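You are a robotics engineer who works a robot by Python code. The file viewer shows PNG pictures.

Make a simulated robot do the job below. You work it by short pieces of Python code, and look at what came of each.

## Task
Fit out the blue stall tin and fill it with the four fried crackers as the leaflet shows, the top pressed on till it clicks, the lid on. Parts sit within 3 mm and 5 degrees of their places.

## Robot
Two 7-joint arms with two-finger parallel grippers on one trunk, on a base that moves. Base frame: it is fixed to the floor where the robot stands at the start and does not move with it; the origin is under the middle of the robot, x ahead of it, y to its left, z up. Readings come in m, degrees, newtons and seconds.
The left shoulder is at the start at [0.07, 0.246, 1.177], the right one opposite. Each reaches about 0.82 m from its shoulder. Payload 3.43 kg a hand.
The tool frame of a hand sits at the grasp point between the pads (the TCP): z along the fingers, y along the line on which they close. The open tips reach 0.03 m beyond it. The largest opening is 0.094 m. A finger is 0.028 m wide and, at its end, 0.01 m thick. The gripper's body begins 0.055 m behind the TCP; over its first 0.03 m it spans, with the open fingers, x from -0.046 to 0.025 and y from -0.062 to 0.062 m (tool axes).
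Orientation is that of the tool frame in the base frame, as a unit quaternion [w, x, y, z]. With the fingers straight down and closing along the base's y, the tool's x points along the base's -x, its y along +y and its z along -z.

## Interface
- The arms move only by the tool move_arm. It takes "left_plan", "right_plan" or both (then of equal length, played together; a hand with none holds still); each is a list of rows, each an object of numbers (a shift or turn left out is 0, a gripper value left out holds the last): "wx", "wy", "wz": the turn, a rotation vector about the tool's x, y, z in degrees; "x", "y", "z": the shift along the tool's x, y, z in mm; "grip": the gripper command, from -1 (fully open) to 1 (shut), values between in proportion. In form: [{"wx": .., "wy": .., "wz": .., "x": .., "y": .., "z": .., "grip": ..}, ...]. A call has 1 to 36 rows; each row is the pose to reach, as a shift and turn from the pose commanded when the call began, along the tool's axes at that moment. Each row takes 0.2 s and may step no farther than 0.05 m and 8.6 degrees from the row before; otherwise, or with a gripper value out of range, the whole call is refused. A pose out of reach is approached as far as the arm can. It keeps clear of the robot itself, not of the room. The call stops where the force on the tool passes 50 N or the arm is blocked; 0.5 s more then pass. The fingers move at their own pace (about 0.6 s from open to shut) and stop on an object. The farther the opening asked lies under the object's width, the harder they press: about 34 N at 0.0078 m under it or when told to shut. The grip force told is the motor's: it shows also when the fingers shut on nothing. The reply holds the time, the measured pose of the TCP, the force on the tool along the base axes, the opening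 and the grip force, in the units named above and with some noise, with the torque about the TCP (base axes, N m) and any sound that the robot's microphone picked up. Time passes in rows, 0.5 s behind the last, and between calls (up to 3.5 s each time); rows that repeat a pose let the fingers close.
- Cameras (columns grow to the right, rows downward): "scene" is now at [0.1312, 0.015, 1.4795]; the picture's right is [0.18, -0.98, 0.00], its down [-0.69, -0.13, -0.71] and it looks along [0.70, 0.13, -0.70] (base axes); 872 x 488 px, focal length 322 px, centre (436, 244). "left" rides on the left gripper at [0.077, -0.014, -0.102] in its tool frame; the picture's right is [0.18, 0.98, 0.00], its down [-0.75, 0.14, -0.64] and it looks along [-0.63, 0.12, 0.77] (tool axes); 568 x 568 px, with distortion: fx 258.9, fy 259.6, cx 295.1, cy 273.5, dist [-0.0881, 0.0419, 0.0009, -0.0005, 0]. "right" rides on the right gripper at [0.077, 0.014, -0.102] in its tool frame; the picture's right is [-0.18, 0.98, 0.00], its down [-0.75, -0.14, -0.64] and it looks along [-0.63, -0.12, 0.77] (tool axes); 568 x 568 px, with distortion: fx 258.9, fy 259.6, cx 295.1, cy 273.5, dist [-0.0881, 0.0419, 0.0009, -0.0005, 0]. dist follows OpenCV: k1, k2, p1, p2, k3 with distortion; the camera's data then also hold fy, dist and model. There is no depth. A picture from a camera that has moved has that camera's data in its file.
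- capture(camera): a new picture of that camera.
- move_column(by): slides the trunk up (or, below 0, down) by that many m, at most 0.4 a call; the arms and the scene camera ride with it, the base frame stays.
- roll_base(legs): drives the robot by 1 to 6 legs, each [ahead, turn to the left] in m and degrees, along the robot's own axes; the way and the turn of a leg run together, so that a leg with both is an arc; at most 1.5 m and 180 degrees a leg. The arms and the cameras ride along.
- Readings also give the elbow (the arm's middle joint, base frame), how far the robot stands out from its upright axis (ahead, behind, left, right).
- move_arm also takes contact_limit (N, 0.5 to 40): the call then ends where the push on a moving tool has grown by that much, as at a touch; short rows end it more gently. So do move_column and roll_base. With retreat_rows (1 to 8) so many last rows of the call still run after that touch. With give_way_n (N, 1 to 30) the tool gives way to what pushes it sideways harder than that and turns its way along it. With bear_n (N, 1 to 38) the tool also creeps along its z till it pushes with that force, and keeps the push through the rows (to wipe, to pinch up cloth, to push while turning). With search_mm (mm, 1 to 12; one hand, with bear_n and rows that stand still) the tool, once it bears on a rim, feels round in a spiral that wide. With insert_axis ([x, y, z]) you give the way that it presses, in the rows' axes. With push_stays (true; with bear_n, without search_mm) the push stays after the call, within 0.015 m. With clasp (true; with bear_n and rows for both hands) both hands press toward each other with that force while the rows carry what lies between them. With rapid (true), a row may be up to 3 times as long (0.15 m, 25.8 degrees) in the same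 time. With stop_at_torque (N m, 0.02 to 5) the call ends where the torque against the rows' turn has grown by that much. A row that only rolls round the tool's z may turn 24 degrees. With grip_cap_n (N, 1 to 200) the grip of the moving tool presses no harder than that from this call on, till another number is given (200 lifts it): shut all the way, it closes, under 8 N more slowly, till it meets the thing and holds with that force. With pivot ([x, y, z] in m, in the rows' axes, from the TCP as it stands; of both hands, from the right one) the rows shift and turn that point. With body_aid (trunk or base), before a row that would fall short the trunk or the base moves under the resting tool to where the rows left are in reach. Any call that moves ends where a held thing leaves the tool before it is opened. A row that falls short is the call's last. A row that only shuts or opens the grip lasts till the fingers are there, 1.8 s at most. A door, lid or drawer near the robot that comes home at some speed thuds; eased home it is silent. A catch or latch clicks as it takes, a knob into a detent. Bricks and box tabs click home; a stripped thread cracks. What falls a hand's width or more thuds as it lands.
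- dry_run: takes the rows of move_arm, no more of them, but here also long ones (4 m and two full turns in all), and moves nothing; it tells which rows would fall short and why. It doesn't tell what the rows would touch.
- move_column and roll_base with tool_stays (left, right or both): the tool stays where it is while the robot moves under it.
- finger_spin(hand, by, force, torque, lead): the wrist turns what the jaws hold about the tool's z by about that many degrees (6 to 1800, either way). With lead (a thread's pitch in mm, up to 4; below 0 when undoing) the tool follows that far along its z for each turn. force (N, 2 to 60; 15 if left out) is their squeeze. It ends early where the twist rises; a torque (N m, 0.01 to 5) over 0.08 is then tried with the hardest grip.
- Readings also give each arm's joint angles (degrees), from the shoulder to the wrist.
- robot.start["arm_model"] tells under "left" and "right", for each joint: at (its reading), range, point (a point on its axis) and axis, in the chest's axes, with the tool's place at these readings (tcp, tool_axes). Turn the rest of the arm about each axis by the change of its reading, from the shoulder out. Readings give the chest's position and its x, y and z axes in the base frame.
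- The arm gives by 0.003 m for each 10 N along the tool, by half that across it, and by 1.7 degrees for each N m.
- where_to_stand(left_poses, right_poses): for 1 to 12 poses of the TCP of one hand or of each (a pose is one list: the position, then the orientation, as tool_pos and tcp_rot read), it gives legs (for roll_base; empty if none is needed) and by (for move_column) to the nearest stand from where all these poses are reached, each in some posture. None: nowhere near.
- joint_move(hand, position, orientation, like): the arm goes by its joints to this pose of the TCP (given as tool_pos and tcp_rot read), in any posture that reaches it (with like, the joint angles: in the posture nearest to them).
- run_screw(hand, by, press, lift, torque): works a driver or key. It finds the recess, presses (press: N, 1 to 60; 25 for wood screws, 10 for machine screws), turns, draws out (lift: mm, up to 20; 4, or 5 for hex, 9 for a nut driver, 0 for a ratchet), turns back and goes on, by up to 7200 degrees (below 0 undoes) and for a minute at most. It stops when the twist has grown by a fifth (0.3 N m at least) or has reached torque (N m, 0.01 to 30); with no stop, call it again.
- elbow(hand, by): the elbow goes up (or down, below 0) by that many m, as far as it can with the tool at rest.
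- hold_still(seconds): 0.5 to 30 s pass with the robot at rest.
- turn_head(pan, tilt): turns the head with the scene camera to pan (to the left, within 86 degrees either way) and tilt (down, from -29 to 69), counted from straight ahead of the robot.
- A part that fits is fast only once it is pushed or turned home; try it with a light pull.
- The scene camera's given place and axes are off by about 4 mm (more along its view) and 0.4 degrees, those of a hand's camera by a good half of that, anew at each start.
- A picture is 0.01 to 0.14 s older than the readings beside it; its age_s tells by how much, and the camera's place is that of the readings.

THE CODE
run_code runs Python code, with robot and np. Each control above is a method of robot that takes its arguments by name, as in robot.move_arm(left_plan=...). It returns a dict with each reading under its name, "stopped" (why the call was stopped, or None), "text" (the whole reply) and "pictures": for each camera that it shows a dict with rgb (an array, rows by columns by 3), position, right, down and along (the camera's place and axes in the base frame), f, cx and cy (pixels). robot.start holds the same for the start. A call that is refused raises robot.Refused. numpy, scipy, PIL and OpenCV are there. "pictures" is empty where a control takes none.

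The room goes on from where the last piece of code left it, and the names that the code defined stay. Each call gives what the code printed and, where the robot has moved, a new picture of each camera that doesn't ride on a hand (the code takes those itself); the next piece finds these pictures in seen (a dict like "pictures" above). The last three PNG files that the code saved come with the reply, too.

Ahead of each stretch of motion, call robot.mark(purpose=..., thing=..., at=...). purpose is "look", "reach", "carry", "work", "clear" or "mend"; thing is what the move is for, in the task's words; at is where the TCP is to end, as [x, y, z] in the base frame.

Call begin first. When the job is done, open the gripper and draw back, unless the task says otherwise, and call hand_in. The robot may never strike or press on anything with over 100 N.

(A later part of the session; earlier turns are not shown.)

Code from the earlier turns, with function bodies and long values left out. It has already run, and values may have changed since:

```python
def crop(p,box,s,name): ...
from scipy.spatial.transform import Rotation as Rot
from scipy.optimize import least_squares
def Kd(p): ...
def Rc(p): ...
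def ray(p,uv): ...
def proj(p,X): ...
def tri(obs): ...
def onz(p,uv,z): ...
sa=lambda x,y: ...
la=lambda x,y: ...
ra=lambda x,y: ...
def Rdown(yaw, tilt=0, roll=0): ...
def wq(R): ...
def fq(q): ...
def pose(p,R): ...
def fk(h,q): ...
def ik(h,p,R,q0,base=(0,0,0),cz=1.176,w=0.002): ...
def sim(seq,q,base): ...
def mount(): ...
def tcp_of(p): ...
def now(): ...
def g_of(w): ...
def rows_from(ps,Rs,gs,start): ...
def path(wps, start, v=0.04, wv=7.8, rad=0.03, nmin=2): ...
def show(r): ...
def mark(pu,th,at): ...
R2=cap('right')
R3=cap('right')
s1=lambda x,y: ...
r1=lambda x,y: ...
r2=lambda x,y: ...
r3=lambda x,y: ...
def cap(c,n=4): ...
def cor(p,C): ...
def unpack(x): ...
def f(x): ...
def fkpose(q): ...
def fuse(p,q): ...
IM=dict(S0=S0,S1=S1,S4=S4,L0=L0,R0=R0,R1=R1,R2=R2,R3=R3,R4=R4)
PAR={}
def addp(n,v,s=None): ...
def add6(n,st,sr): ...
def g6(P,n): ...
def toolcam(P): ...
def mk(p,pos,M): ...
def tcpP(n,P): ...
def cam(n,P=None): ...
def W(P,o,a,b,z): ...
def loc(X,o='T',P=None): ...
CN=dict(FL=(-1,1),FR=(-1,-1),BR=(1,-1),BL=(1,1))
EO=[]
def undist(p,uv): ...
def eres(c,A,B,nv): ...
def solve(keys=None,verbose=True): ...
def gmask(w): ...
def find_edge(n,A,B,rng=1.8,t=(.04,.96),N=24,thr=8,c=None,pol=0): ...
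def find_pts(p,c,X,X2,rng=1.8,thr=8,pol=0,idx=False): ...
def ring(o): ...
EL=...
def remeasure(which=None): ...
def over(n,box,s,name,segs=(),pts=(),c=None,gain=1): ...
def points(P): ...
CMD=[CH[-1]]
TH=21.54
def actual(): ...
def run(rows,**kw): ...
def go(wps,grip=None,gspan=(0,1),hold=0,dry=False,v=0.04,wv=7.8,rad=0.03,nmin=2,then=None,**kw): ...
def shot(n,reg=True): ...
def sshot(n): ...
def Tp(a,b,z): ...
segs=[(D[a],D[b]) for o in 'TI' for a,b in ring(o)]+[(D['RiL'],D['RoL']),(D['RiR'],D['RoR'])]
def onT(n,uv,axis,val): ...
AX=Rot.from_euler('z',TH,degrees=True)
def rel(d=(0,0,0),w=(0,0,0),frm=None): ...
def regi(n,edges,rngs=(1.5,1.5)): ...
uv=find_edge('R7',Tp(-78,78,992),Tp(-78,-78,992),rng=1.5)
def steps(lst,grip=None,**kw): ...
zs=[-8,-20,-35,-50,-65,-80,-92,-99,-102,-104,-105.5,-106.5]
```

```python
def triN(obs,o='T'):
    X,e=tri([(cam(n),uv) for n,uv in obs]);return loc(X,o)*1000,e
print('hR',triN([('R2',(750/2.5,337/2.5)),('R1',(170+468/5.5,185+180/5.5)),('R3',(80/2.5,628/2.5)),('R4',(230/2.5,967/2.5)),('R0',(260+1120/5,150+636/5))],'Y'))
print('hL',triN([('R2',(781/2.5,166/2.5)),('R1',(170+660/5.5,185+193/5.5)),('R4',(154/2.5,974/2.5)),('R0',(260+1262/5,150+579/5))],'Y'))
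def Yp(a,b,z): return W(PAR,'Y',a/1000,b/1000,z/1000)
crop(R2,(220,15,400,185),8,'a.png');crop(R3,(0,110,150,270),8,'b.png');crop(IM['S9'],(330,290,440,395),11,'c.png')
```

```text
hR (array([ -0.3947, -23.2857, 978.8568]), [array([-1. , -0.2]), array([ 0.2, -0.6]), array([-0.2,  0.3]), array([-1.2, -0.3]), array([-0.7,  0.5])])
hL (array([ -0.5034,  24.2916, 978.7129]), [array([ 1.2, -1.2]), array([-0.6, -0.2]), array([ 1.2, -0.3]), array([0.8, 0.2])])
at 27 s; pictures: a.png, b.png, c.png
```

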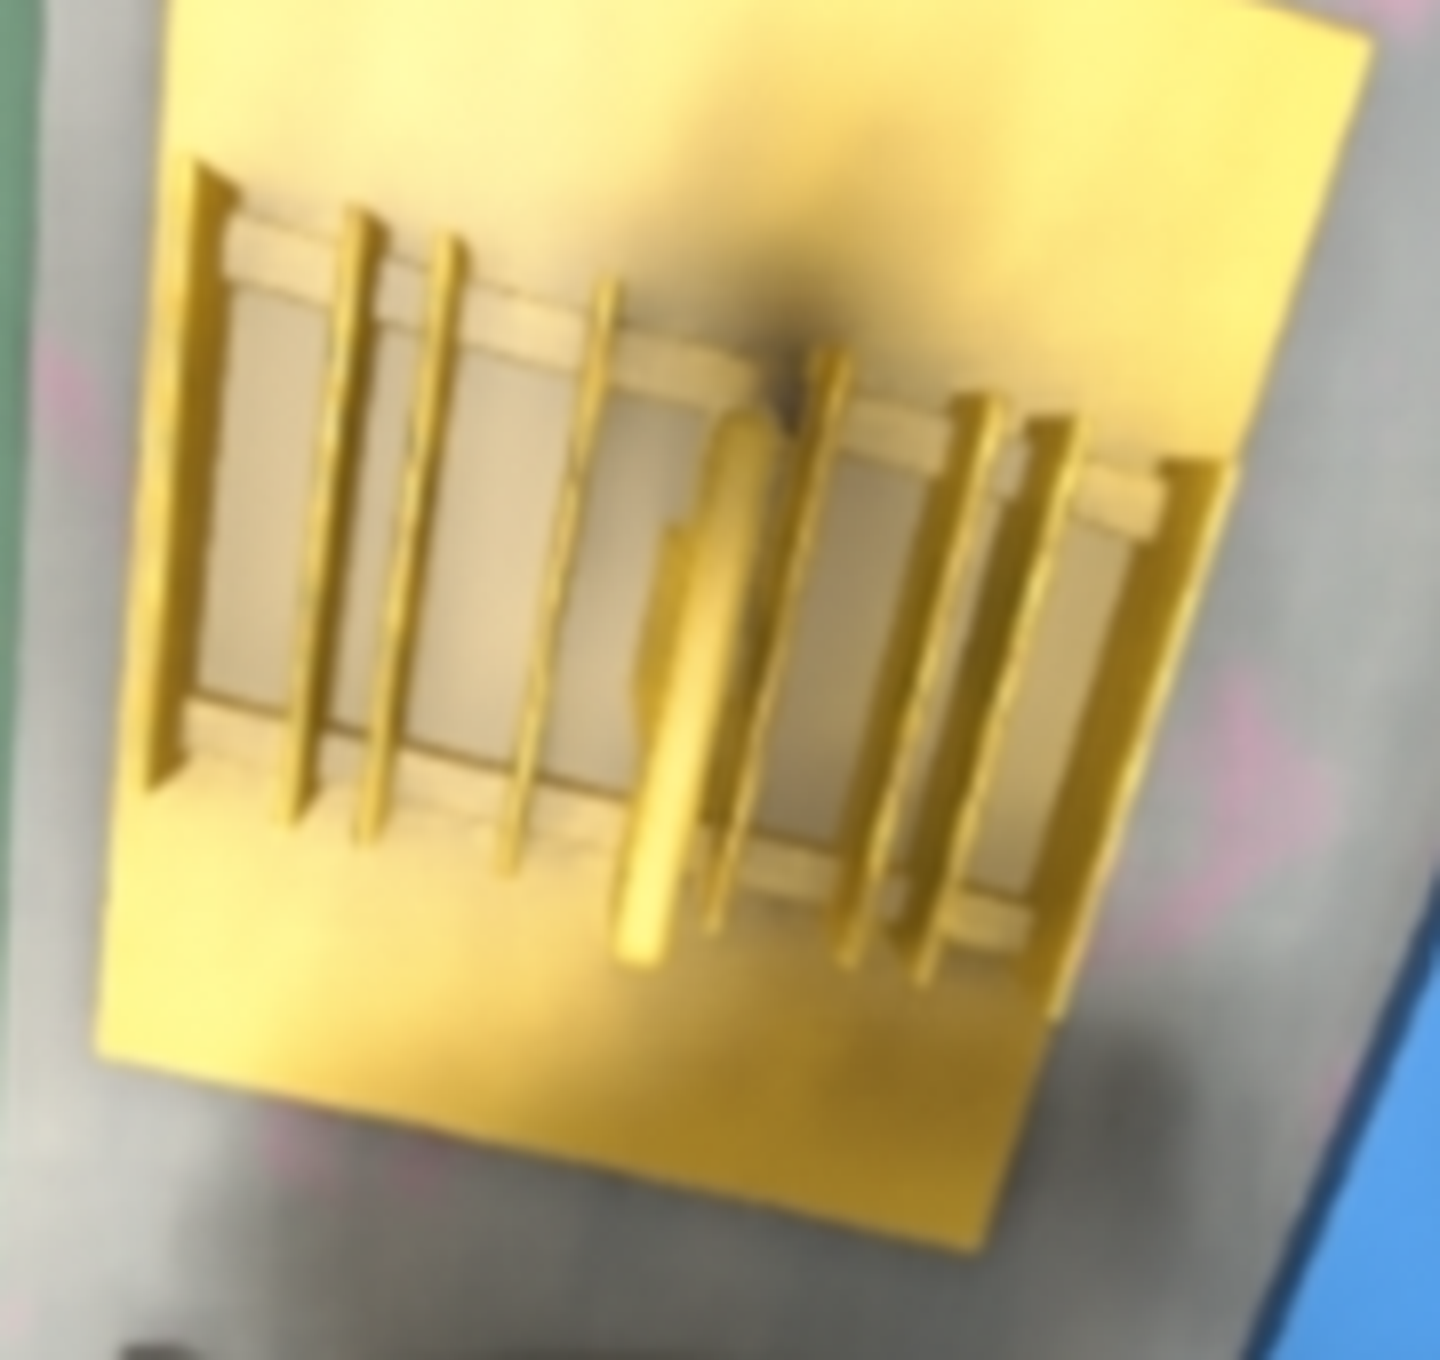

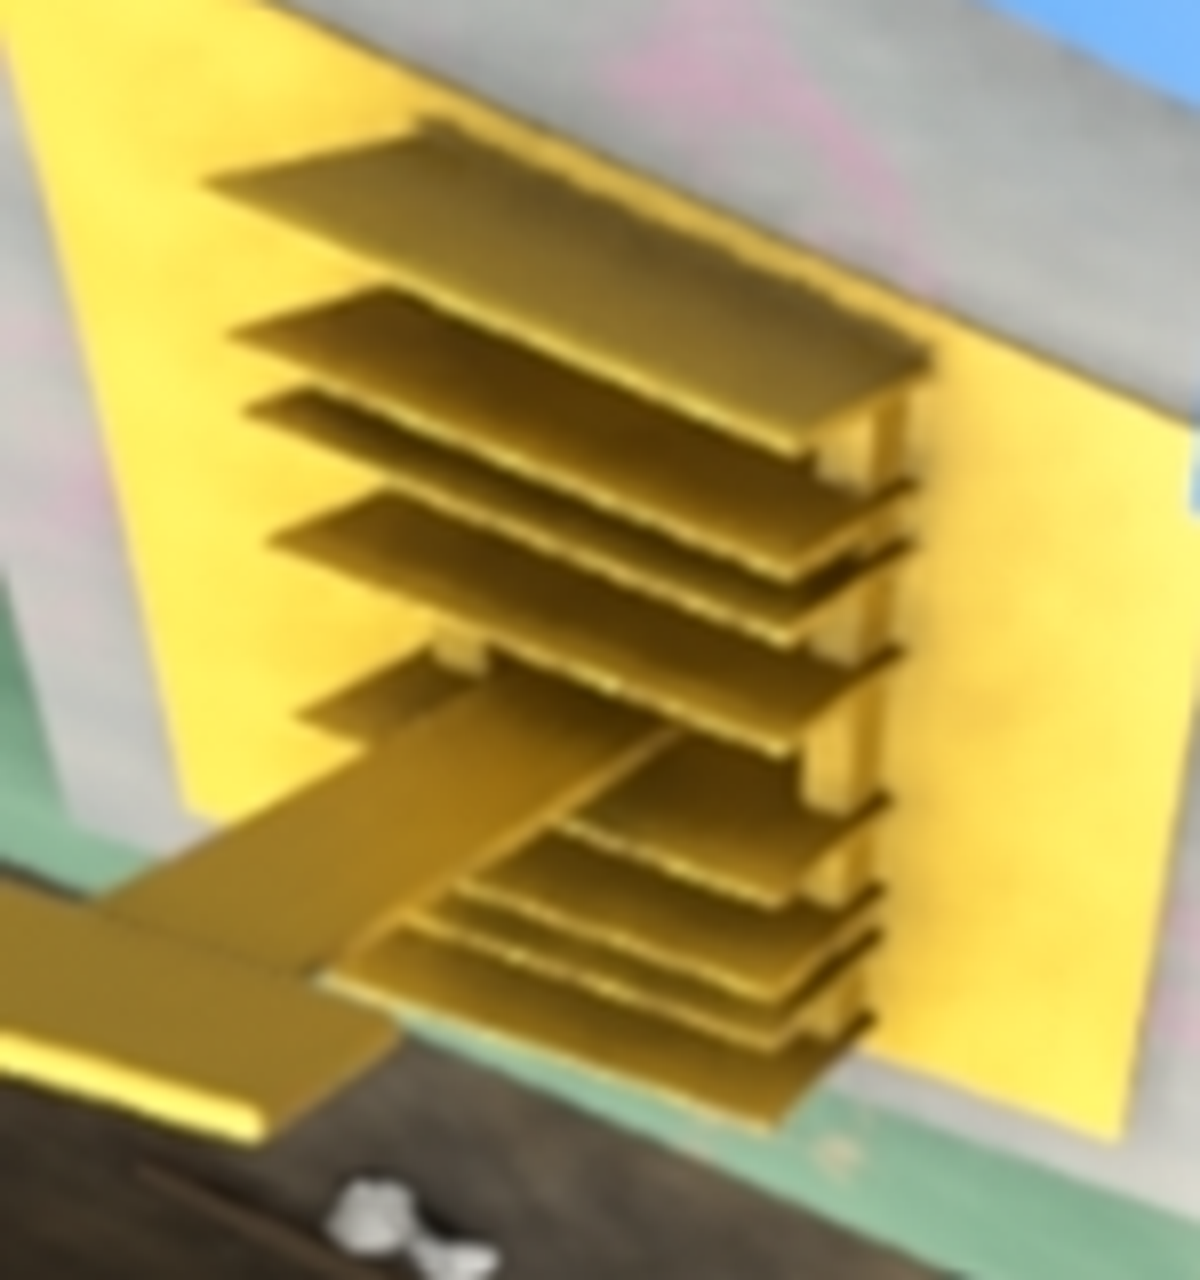

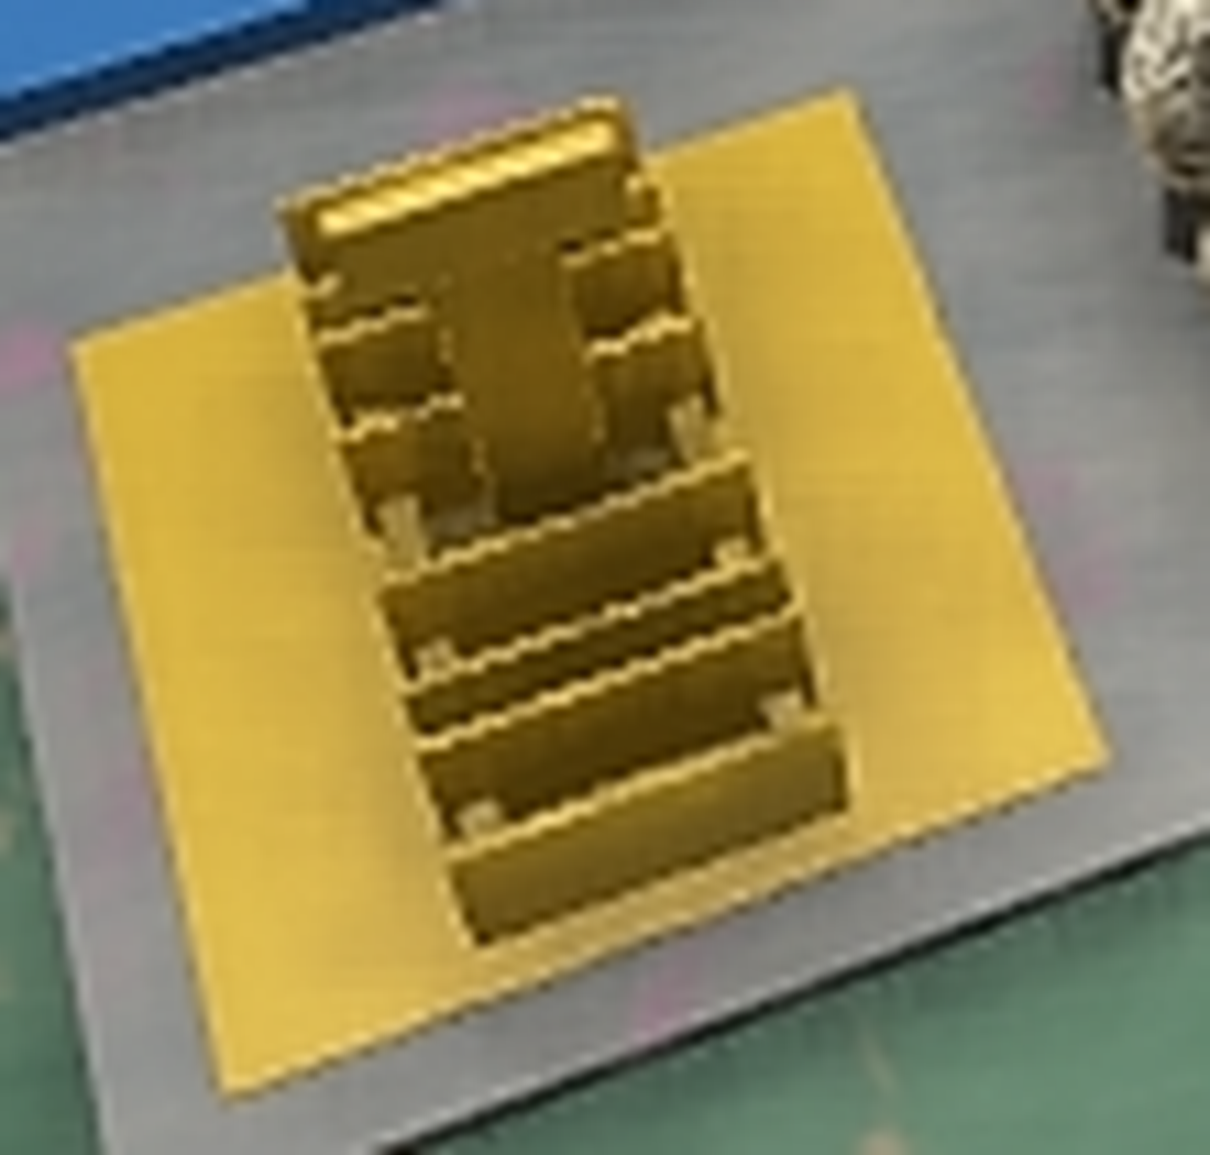

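```python
a2=lambda x,y:('R2',(220+x/8,15+y/8));a3=lambda x,y:('R3',(x/8,110+y/8))
for u,v in zip([(1052,1018),(920,987),(848,968),(711,934),(505,877),(362,845),(283,827),(135,795)],[(800,450),(795,576),(792,640),(788,752),(783,905),(780,1000),(778,1050),(775,1128)]):print(triN([a2(*u),a3(*v)],'Y'))
mark('clear','the window pane',Tp(-80,0,1045))
r=steps([(0,0,1.5),(0,0,2),(0,0,2.5)],grip=[g_of(0.014)]*3)
mark('reach','the yellow rack',Yp(0,0,985))
r=go([(Tp(-82,2,1048),Rdown(TH-90)),(Yp(15,-10,1050),Rdown(TH-90)),(Yp(-0.2,0,1028),Rdown(TH-90))],grip=g_of(0.03),gspan=(0.1,0.6))
shot('R10');sshot('S10')
crop(IM['R10'],(0,0,568,400),2.5,'a.png');crop(IM['S10'],(380,150,510,280),8,'b.png')
```

```text
(array([ 66.3195, -34.3291, 888.599 ]), [array([-0.1,  0.1]), array([-0.2, -0.2])])
(array([ 46.2479, -34.5859, 888.876 ]), [array([-0.1,  0.1]), array([-0.1, -0.1])])
(array([ 35.362 , -34.512 , 888.8701]), [array([-0.1,  0.1]), array([-0.1, -0.1])])
(array([ 15.1046, -34.5279, 888.6978]), [array([-0.1,  0.1]), array([-0.1, -0.1])])
(array([-15.1451, -34.064 , 888.0777]), [array([-0.3,  0.3]), array([-0.3, -0.3])])
(array([-35.3668, -34.2423, 888.2095]), [array([-0.3,  0.3]), array([-0.2, -0.3])])
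(array([-46.4379, -34.2891, 888.4145]), [array([-0.3,  0.3]), array([-0.3, -0.3])])
(array([-66.6559, -34.1429, 887.3227]), [array([ 0.1, -0.2]), array([0.1, 0.1])])
t 28.3 stop None pos [0.8015, 0.0642, 1.0213] F [-0.6, 0.9, 0.2] T [-0.03, 0.02, -0.01] w 0.0144 gf 0.0 q [135.5, 61.8, 38.2, 96.3, 81.0, 94.0, -78.5]
  >> right joints allow a turn about the tool's z of: [250.0, -90.0]
  actual [0.8029 0.0641 1.0221] tin frame [ -79.2968    0.0534 1022.0872] err mm [0.6937 0.2559 0.0872] deg [-0.1507  0.2964 -0.0559] chest [0.1638, 0.0562, 1.1772] [-0.757, 0.083]
t 30.8 stop None pos [0.594, 0.2008, 1.0292] F [0.7, -0.3, -0.5] T [0.03, 0.0, -0.03] w 0.0301 gf 0.1 q [129.6, 42.8, 54.8, 118.5, 87.6, 86.0, -35.2]
  >> right joints allow a turn about the tool's z of: [210.0, -130.0]
  actual [0.5932 0.2018 1.0289] tin frame [-223.6403  205.1298 1028.8587] err mm [-0.2635 -0.0539  0.8587] deg [ 0.008  -0.1116 -0.0248] chest [0.1637, 0.0561, 1.1772] [-0.757, 0.083]
at 31 s; pictures: scene, a.png, b.png
```

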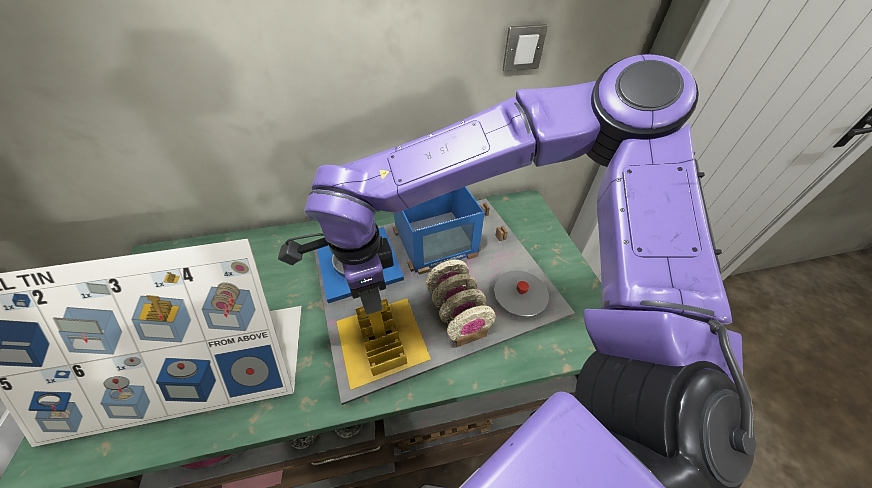

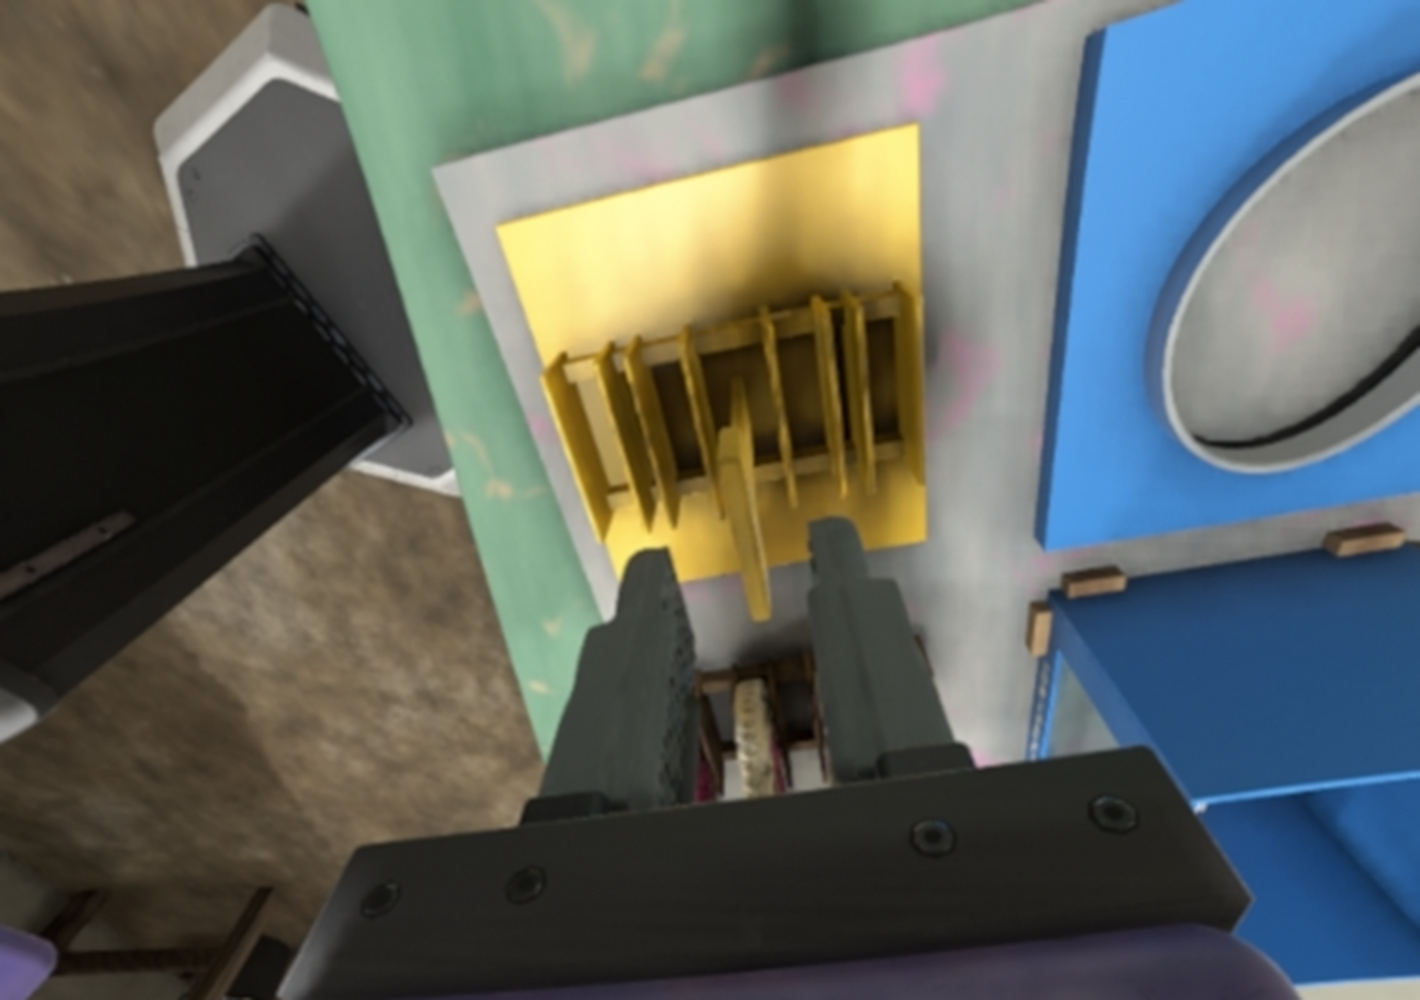

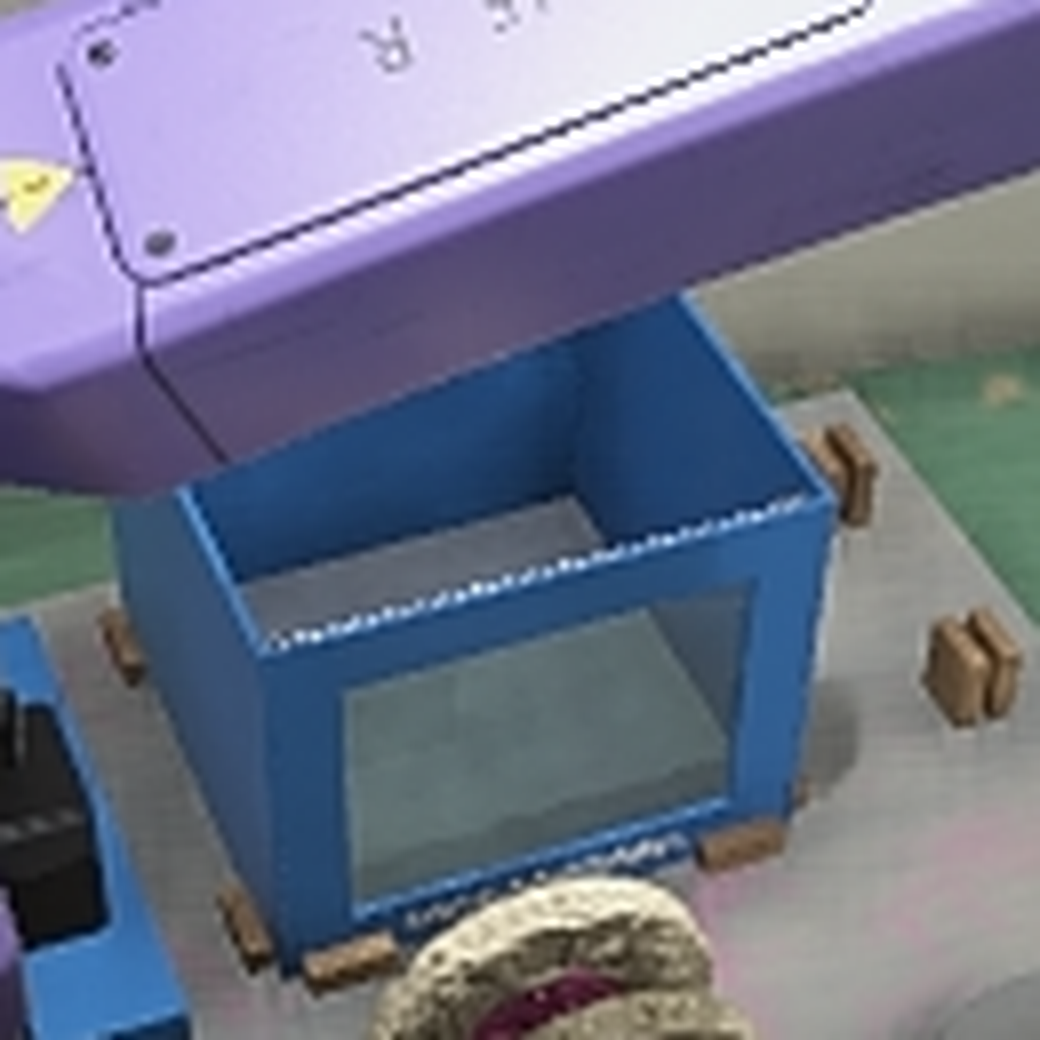

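```python
regi('R10',ring('Y')+[('OFL','OFR'),('OFR','OBR'),('BFL','BBL')])
a,B=tcpP('R10',PAR);print(loc(a,'Y')*1000)
print(triN([('R2',(750/2.5,337/2.5)),('R10',(760/2.5,620/2.5)),('R3',(80/2.5,628/2.5))],'Y'))
r=go([(Yp(0,0.2,980),Rdown(TH-90))],v=0.025,hold=1,then=1.0,grip_cap_n=200)
shot('R11');crop(IM['R11'],(0,0,568,400),2.5,'a.png')
```

```text
R10 [-0.1634  0.4198 -0.3012  0.2382 -3.7851 -0.3054] [('YFL', 'YFR', 15, 0.95), ('YFR', 'YBR', 9, -0.16), ('YBR', 'YBL', 24, 0.27), ('YBL', 'YFL', 24, -0.34), ('OFL', 'OFR', 24, 0.07), ('OFR', 'OBR', 22, -0.1), ('BFL', 'BBL', 7, -1.34)]
[  -0.4626    0.4972 1028.5575]
(array([ -0.1152, -23.3015, 978.7144]), [array([-0.7, -0.2]), array([ 0.8, -0.1]), array([-0.1, -0. ])])
t 32.6 stop None pos [0.5941, 0.2028, 0.9813] F [0.4, 0.3, 0.0] T [0.05, 0.09, 0.07] w 0.01 gf 33.5 q [124.0, 41.9, 52.5, 118.7, 84.0, 79.7, -30.8]
  >> right_mean force: [0.36, -0.13, -0.04]
  >> right joints allow a turn about the tool's z of: [200.0, -140.0]
  actual [0.5944 0.2022 0.9805] tin frame [-222.4065  205.1274  980.4868] err mm [0.7722 0.1382 0.4868] deg [ 0.0542  0.0533 -0.1155] chest [0.1638, 0.0563, 1.1772] [-0.757, 0.083]
at 33 s; pictures: scene, a.png
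```

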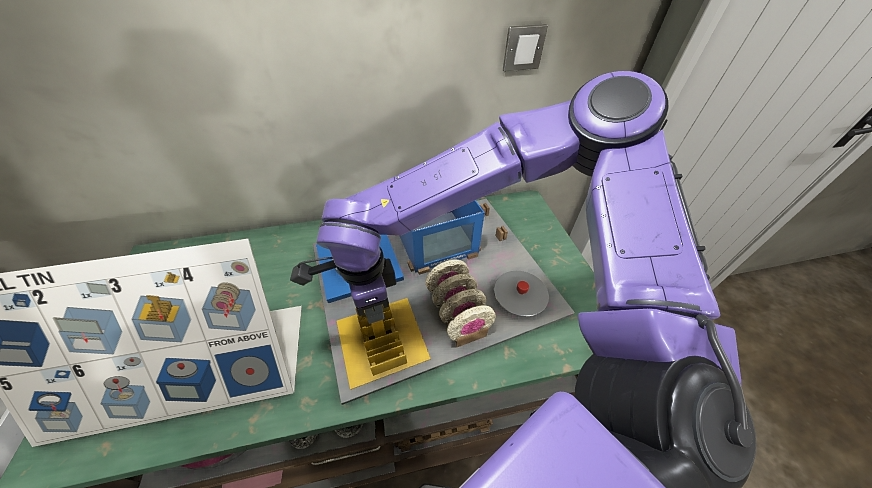

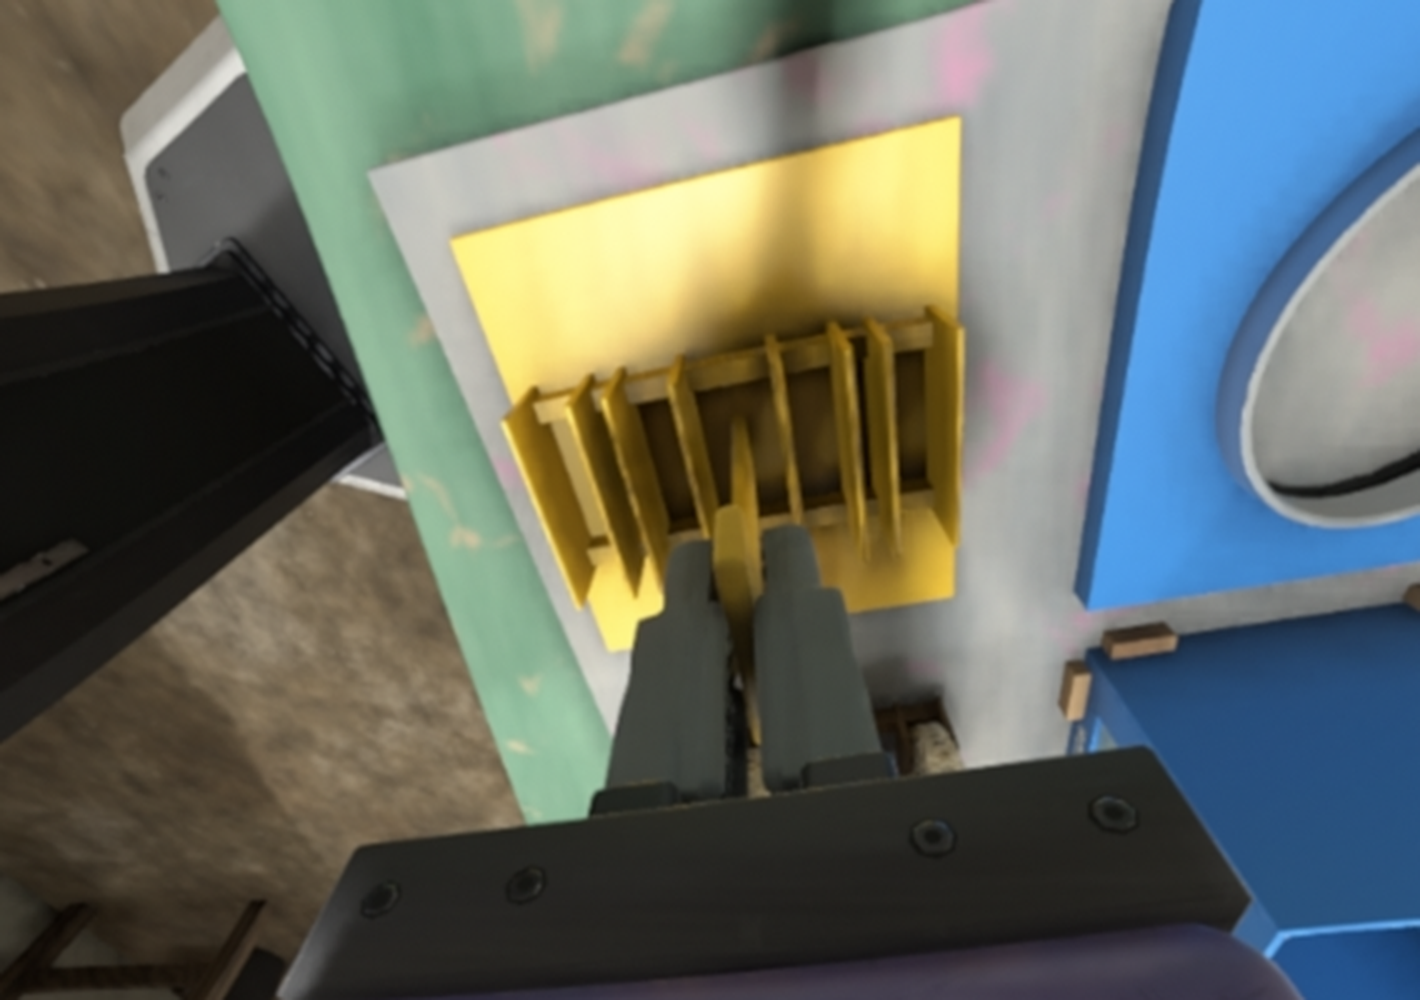

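```python
shot('R11');crop(IM['R11'],(200,140,400,340),6,'a.png');print(robot.capture(camera='right')['text'])
```

```text
taken
at 33 s; pictures: a.png
```

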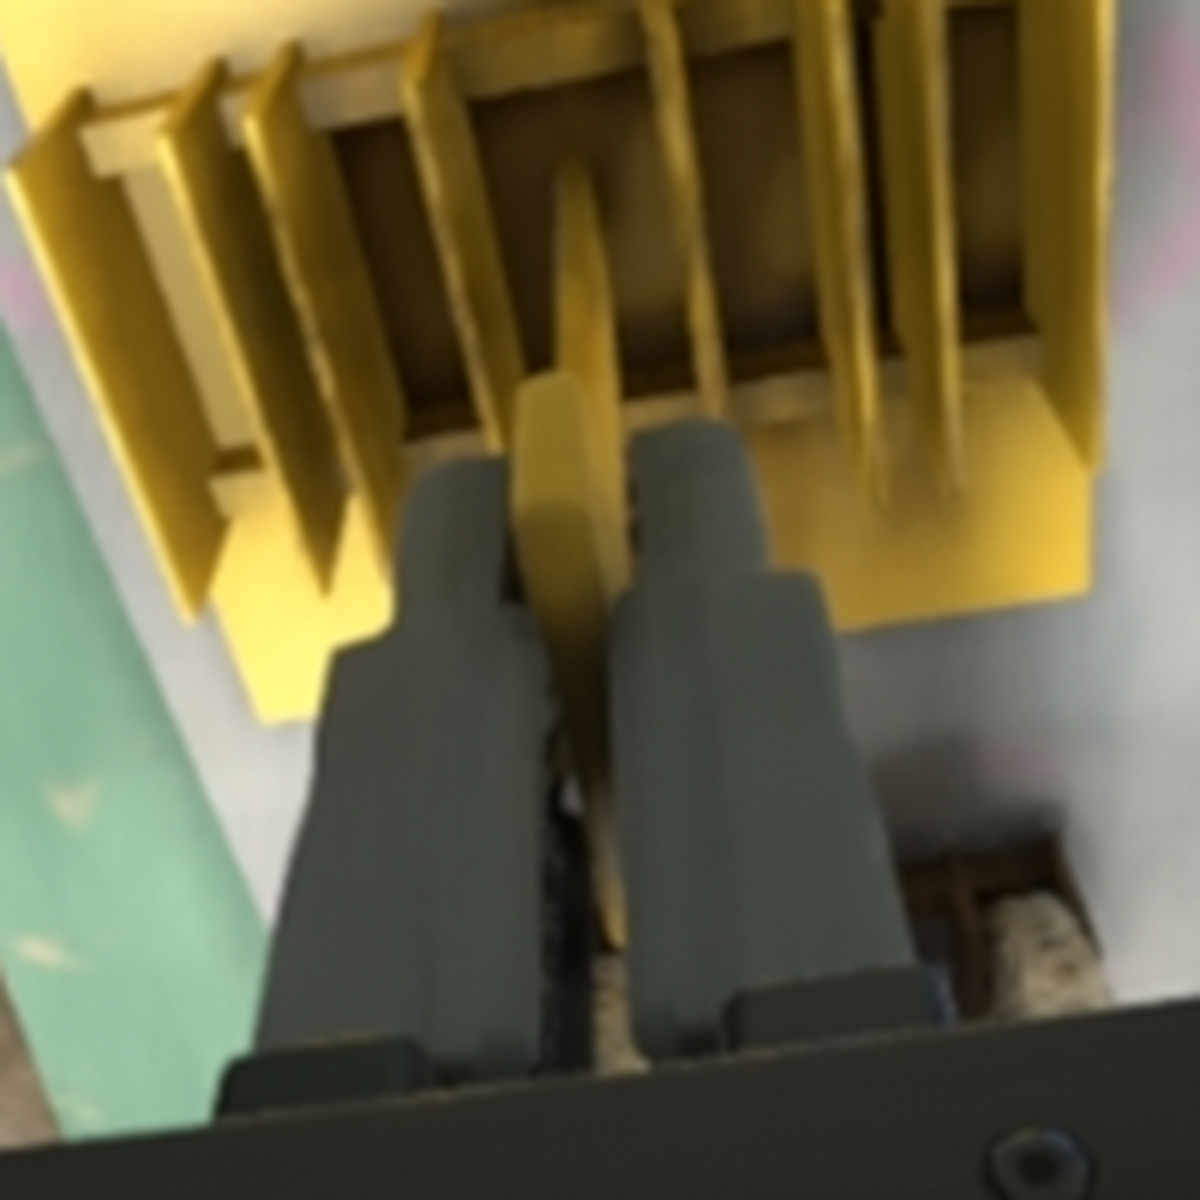

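```python
RD=Rdown(TH-90)
mark('carry','the yellow rack',Tp(3.6,0,984))
r=go([(Yp(0,0,1090),RD),(Yp(35,-25,1152),RD),(Tp(-8,10,1152),RD),(Tp(3.6,0,1130),RD)],hold=1)
shot('R12');sshot('S12')
crop(IM['R12'],(0,0,568,400),2.5,'a.png');crop(IM['S12'],(380,130,510,280),8,'b.png')
```

```text
t 36.1 stop None pos [0.8799, 0.093, 1.1314] F [0.7, -1.1, -1.4] T [-0.02, 0.03, -0.02] w 0.01 gf 33.8 q [131.5, 43.8, 42.6, 63.9, 87.5, 108.9, -100.6]
  >> right joints allow a turn about the tool's z of: [270.0, -70.0]
  actual [0.8803 0.0936 1.1316] tin frame [   3.4829   -0.9843 1131.5921] err mm [ 0.2531 -0.9584  1.5921] deg [ 0.0691 -0.0322 -0.1321] chest [0.1639, 0.0561, 1.1772] [-0.757, 0.083]
at 36 s; pictures: scene, a.png, b.png
```

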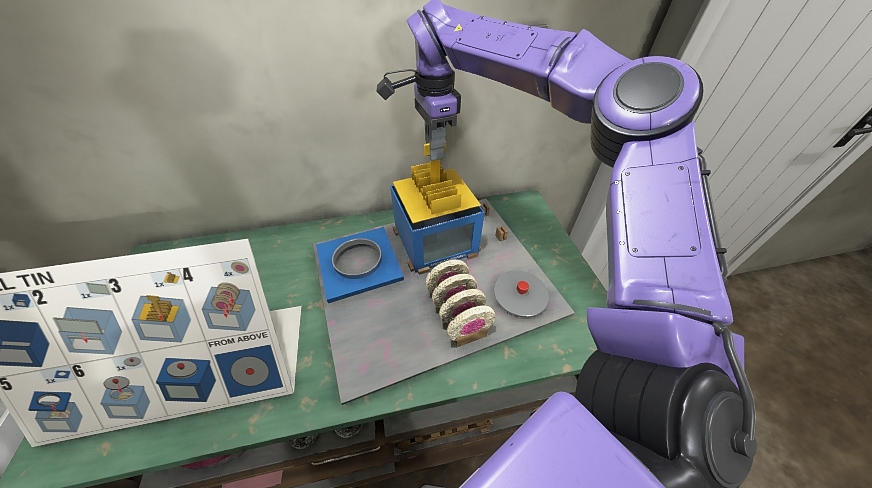

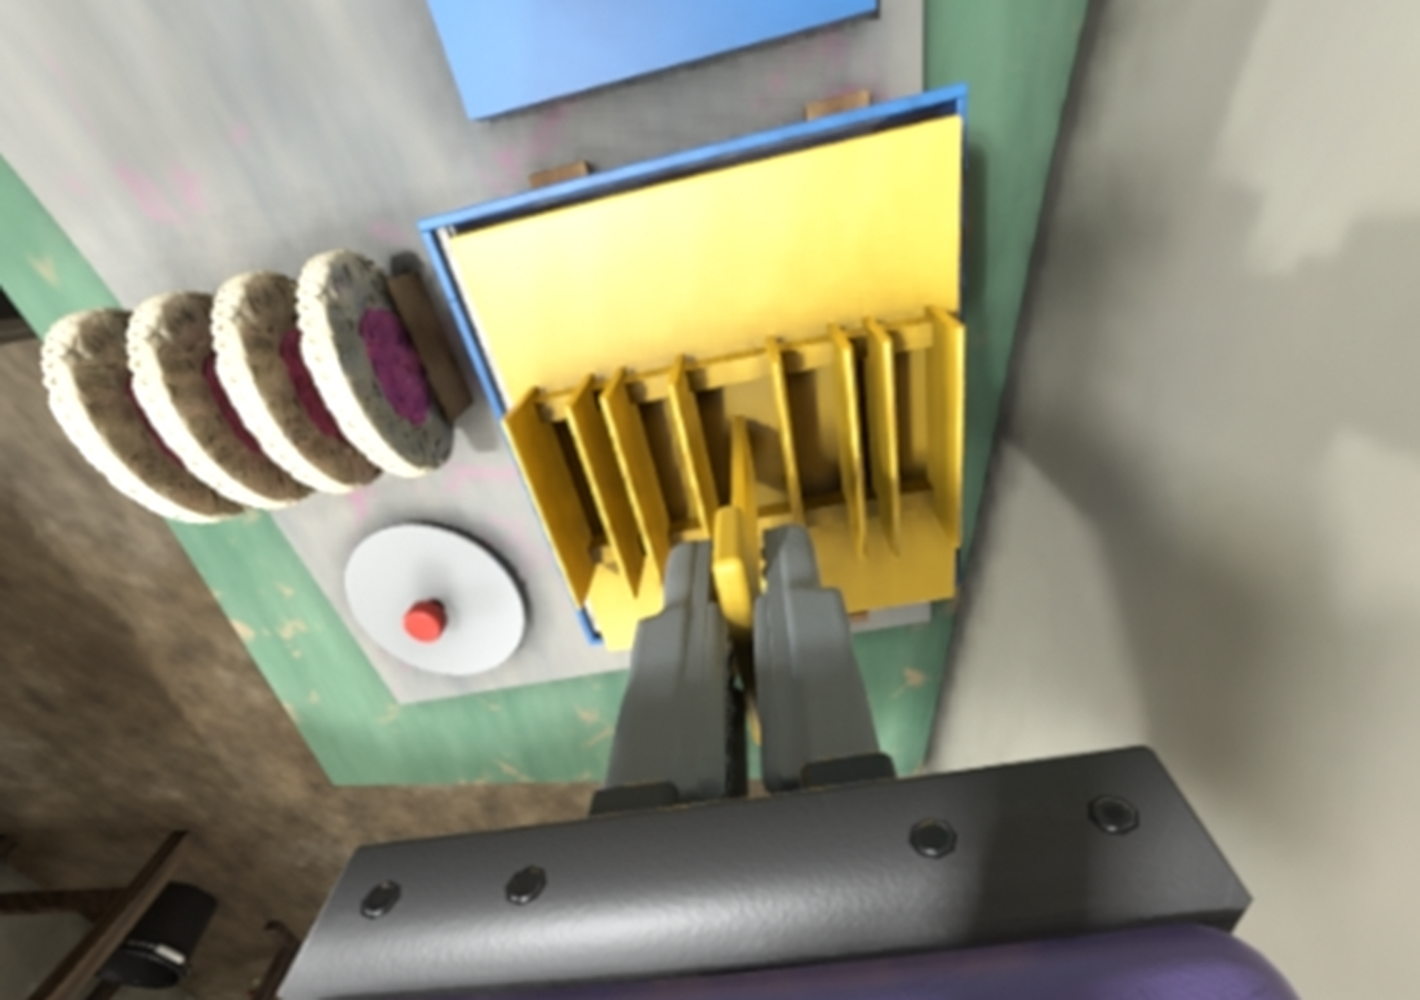

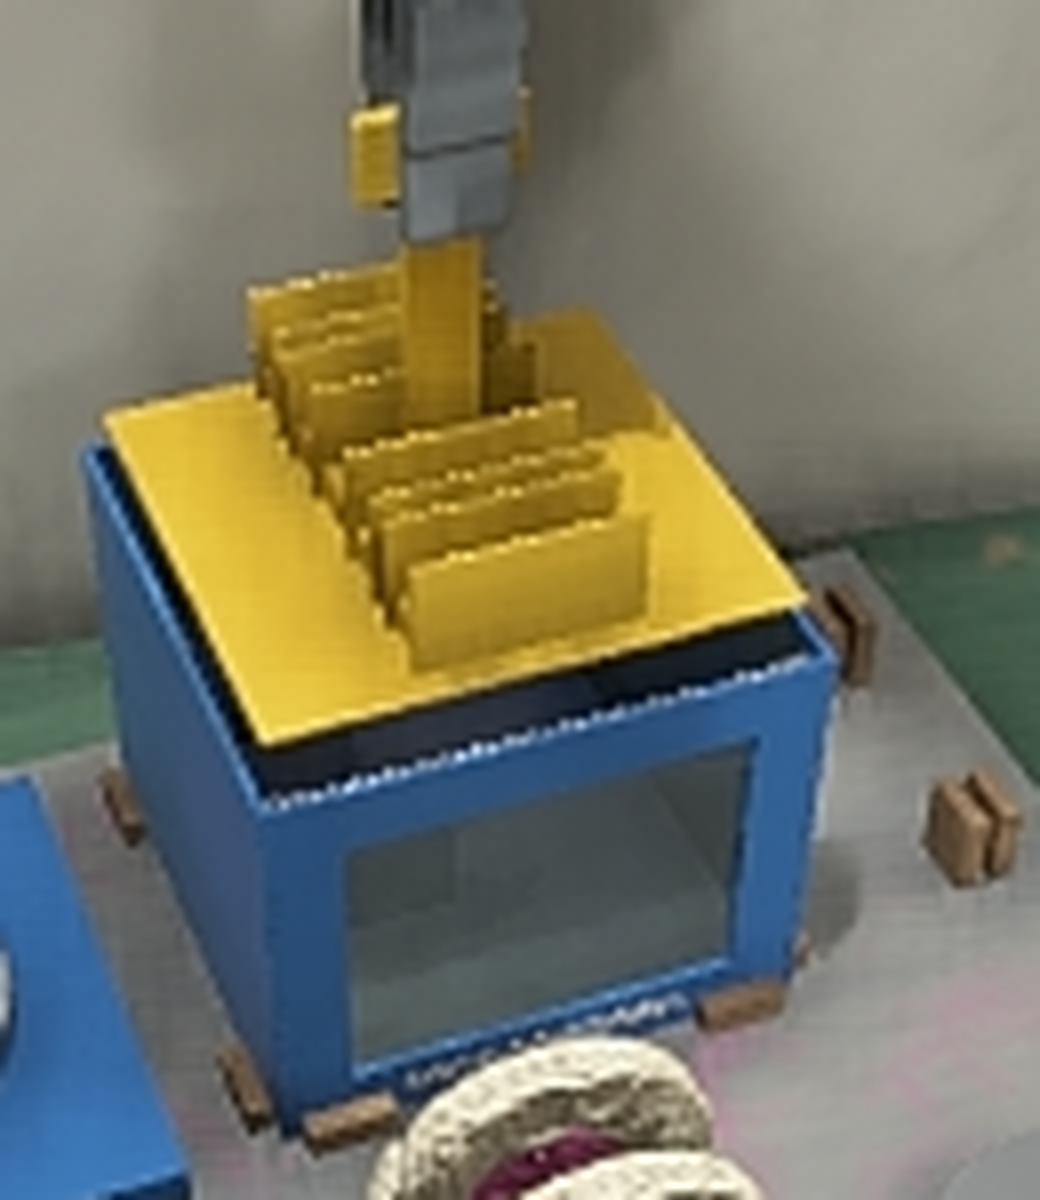

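```python
regi('R12',[('TFL','TFR'),('IFL','IFR'),('TBL','TFL'),('IBL','IFL'),('OFR','OBR')])
def fitrect(n,c0,ha,hb,z,rng=2.5,sides='FRBL',ts={}):
    x=np.array([c0[0],c0[1],0.,0.])
    for it in range(2):
        rows=[];
        for sd,(k0,k1) in dict(F=('FL','FR'),R=('FR','BR'),B=('BR','BL'),L=('BL','FL')).items():
            if sd not in sides:continue
            def C(k):
                i,j=CN[k];c,s=np.cos(x[2]),np.sin(x[2]);return Tp(x[0]+c*i*ha-s*j*hb,x[1]+s*i*ha+c*j*hb,z)
            for u in find_edge(n,C(k0),C(k1),rng=rng if it==0 else 1.3,N=40,t=ts.get(sd,(.02,.98))):rows.append((sd,onT(n,u,2,z)[:2]))
        def f(x):
            c,s=np.cos(x[2]),np.sin(x[2]);o=[x[3]/1.0]
            for sd,p in rows:
                d=p-x[:2];a,b=c*d[0]+s*d[1],-s*d[0]+c*d[1];o.append({'F':-a-ha,'B':a-ha,'L':b-hb,'R':-b-hb}[sd]-x[3])
            return o
        s=least_squares(f,x,loss='cauchy',f_scale=.4,x_scale=[1,1,.01,1]);x=s.x
    print(n,'centre',x[:2].round(2),'yaw',np.degrees(x[2]).round(2),'grow',x[3].round(2),{sd:(sum(r_[0]==sd for r_ in rows),round(float(np.median([e for r_,e in zip(rows,s.fun[1:]) if r_[0]==sd] or [0])),2)) for sd in sides});return x
z=tcpP('R12',PAR)[0][2]*1000-(980.3-852.1);print(z)
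fitrect('R12',(3.6,-1),75.4,79.3,z);fitrect('S12',(3.6,-1),75.4,79.3,z)
```

```text
R12 [ 0.2615  0.3803 -0.1444 -0.8035 -0.9859  0.3201] [('TFL', 'TFR', 12, 0.06), ('IFL', 'IFR', 22, 0.06), ('TBL', 'TFL', 24, -0.31), ('IBL', 'IFL', 24, 0.32), ('OFR', 'OBR', 24, -0.02)]
1003.2476544695704
R12 centre [ 3.97 -1.51] yaw -0.23 grow 0.49 {'F': (20, -0.07), 'R': (7, 0.06), 'B': (34, 0.03), 'L': (40, 0.01)}
S12 centre [ 3.97 -1.89] yaw -0.27 grow 0.93 {'F': (40, 0.24), 'R': (40, -0.1), 'B': (23, 1.51), 'L': (40, -0.02)}
at 36 s; pictures: none, as the robot has not moved
```

```python
r=go([rel((-0.4,1.4,-8),(0,0,.22)),rel((-0.4,1.2,-138),(0,0,.2))],v=0.018,rad=0.002)
r=steps([(0,0,-3),(0,0,-6),(0,0,-8),(0,0,-9.5),(0,0,-11),(0,0,-12.5),(0,0,-14)],contact_limit=3)
shot('R13');sshot('S13')
crop(IM['R13'],(0,0,568,400),2.5,'a.png');crop(IM['S13'],(380,130,510,280),8,'b.png')
```

```text
t 38.5 stop None pos [0.8807, 0.0959, 0.9931] F [-0.5, -0.5, -1.3] T [-0.01, -0.03, -0.01] w 0.01 gf 34.4 q [118.0, 48.9, 45.3, 71.2, 88.6, 89.9, -88.1]
  >> right joints allow a turn about the tool's z of: [260.0, -80.0]
  actual [0.8795 0.0961 0.9929] tin frame [  3.6841   1.6146 992.893 ] err mm [0.297  0.5631 0.893 ] deg [ 0.0263 -0.0286 -0.2053] chest [0.1641, 0.0561, 1.1772] [-0.757, 0.083]
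t 40.2 stop stopped in row 6 (right hand): the force on the tool changed by as much as was asked; the commanded pose now lies on the row's line, as far along as the tool got pos [0.88, 0.0943, 0.985] F [0.4, 0.2, -1.6] T [0.0, -0.01, 0.02] w 0.01 gf 34.5 q [117.0, 49.0, 45.4, 71.2, 88.8, 88.8, -87.6]
  >> right joints allow a turn about the tool's z of: [260.0, -80.0]
  >> stopped in row 6 (right hand): the force on the tool changed by as much as was asked; the commanded pose now lies on the row's line, as far along as the tool got
  actual [0.8798 0.0958 0.9842] tin frame [  3.8327   1.2325 984.2433] err mm [0.5758 0.2624 6.2433] deg [ 0.0152  0.0306 -0.2708] chest [0.1641, 0.0562, 1.1771] [-0.757, 0.083]
  (CMD reset)
at 40 s; pictures: scene, a.png, b.png
```

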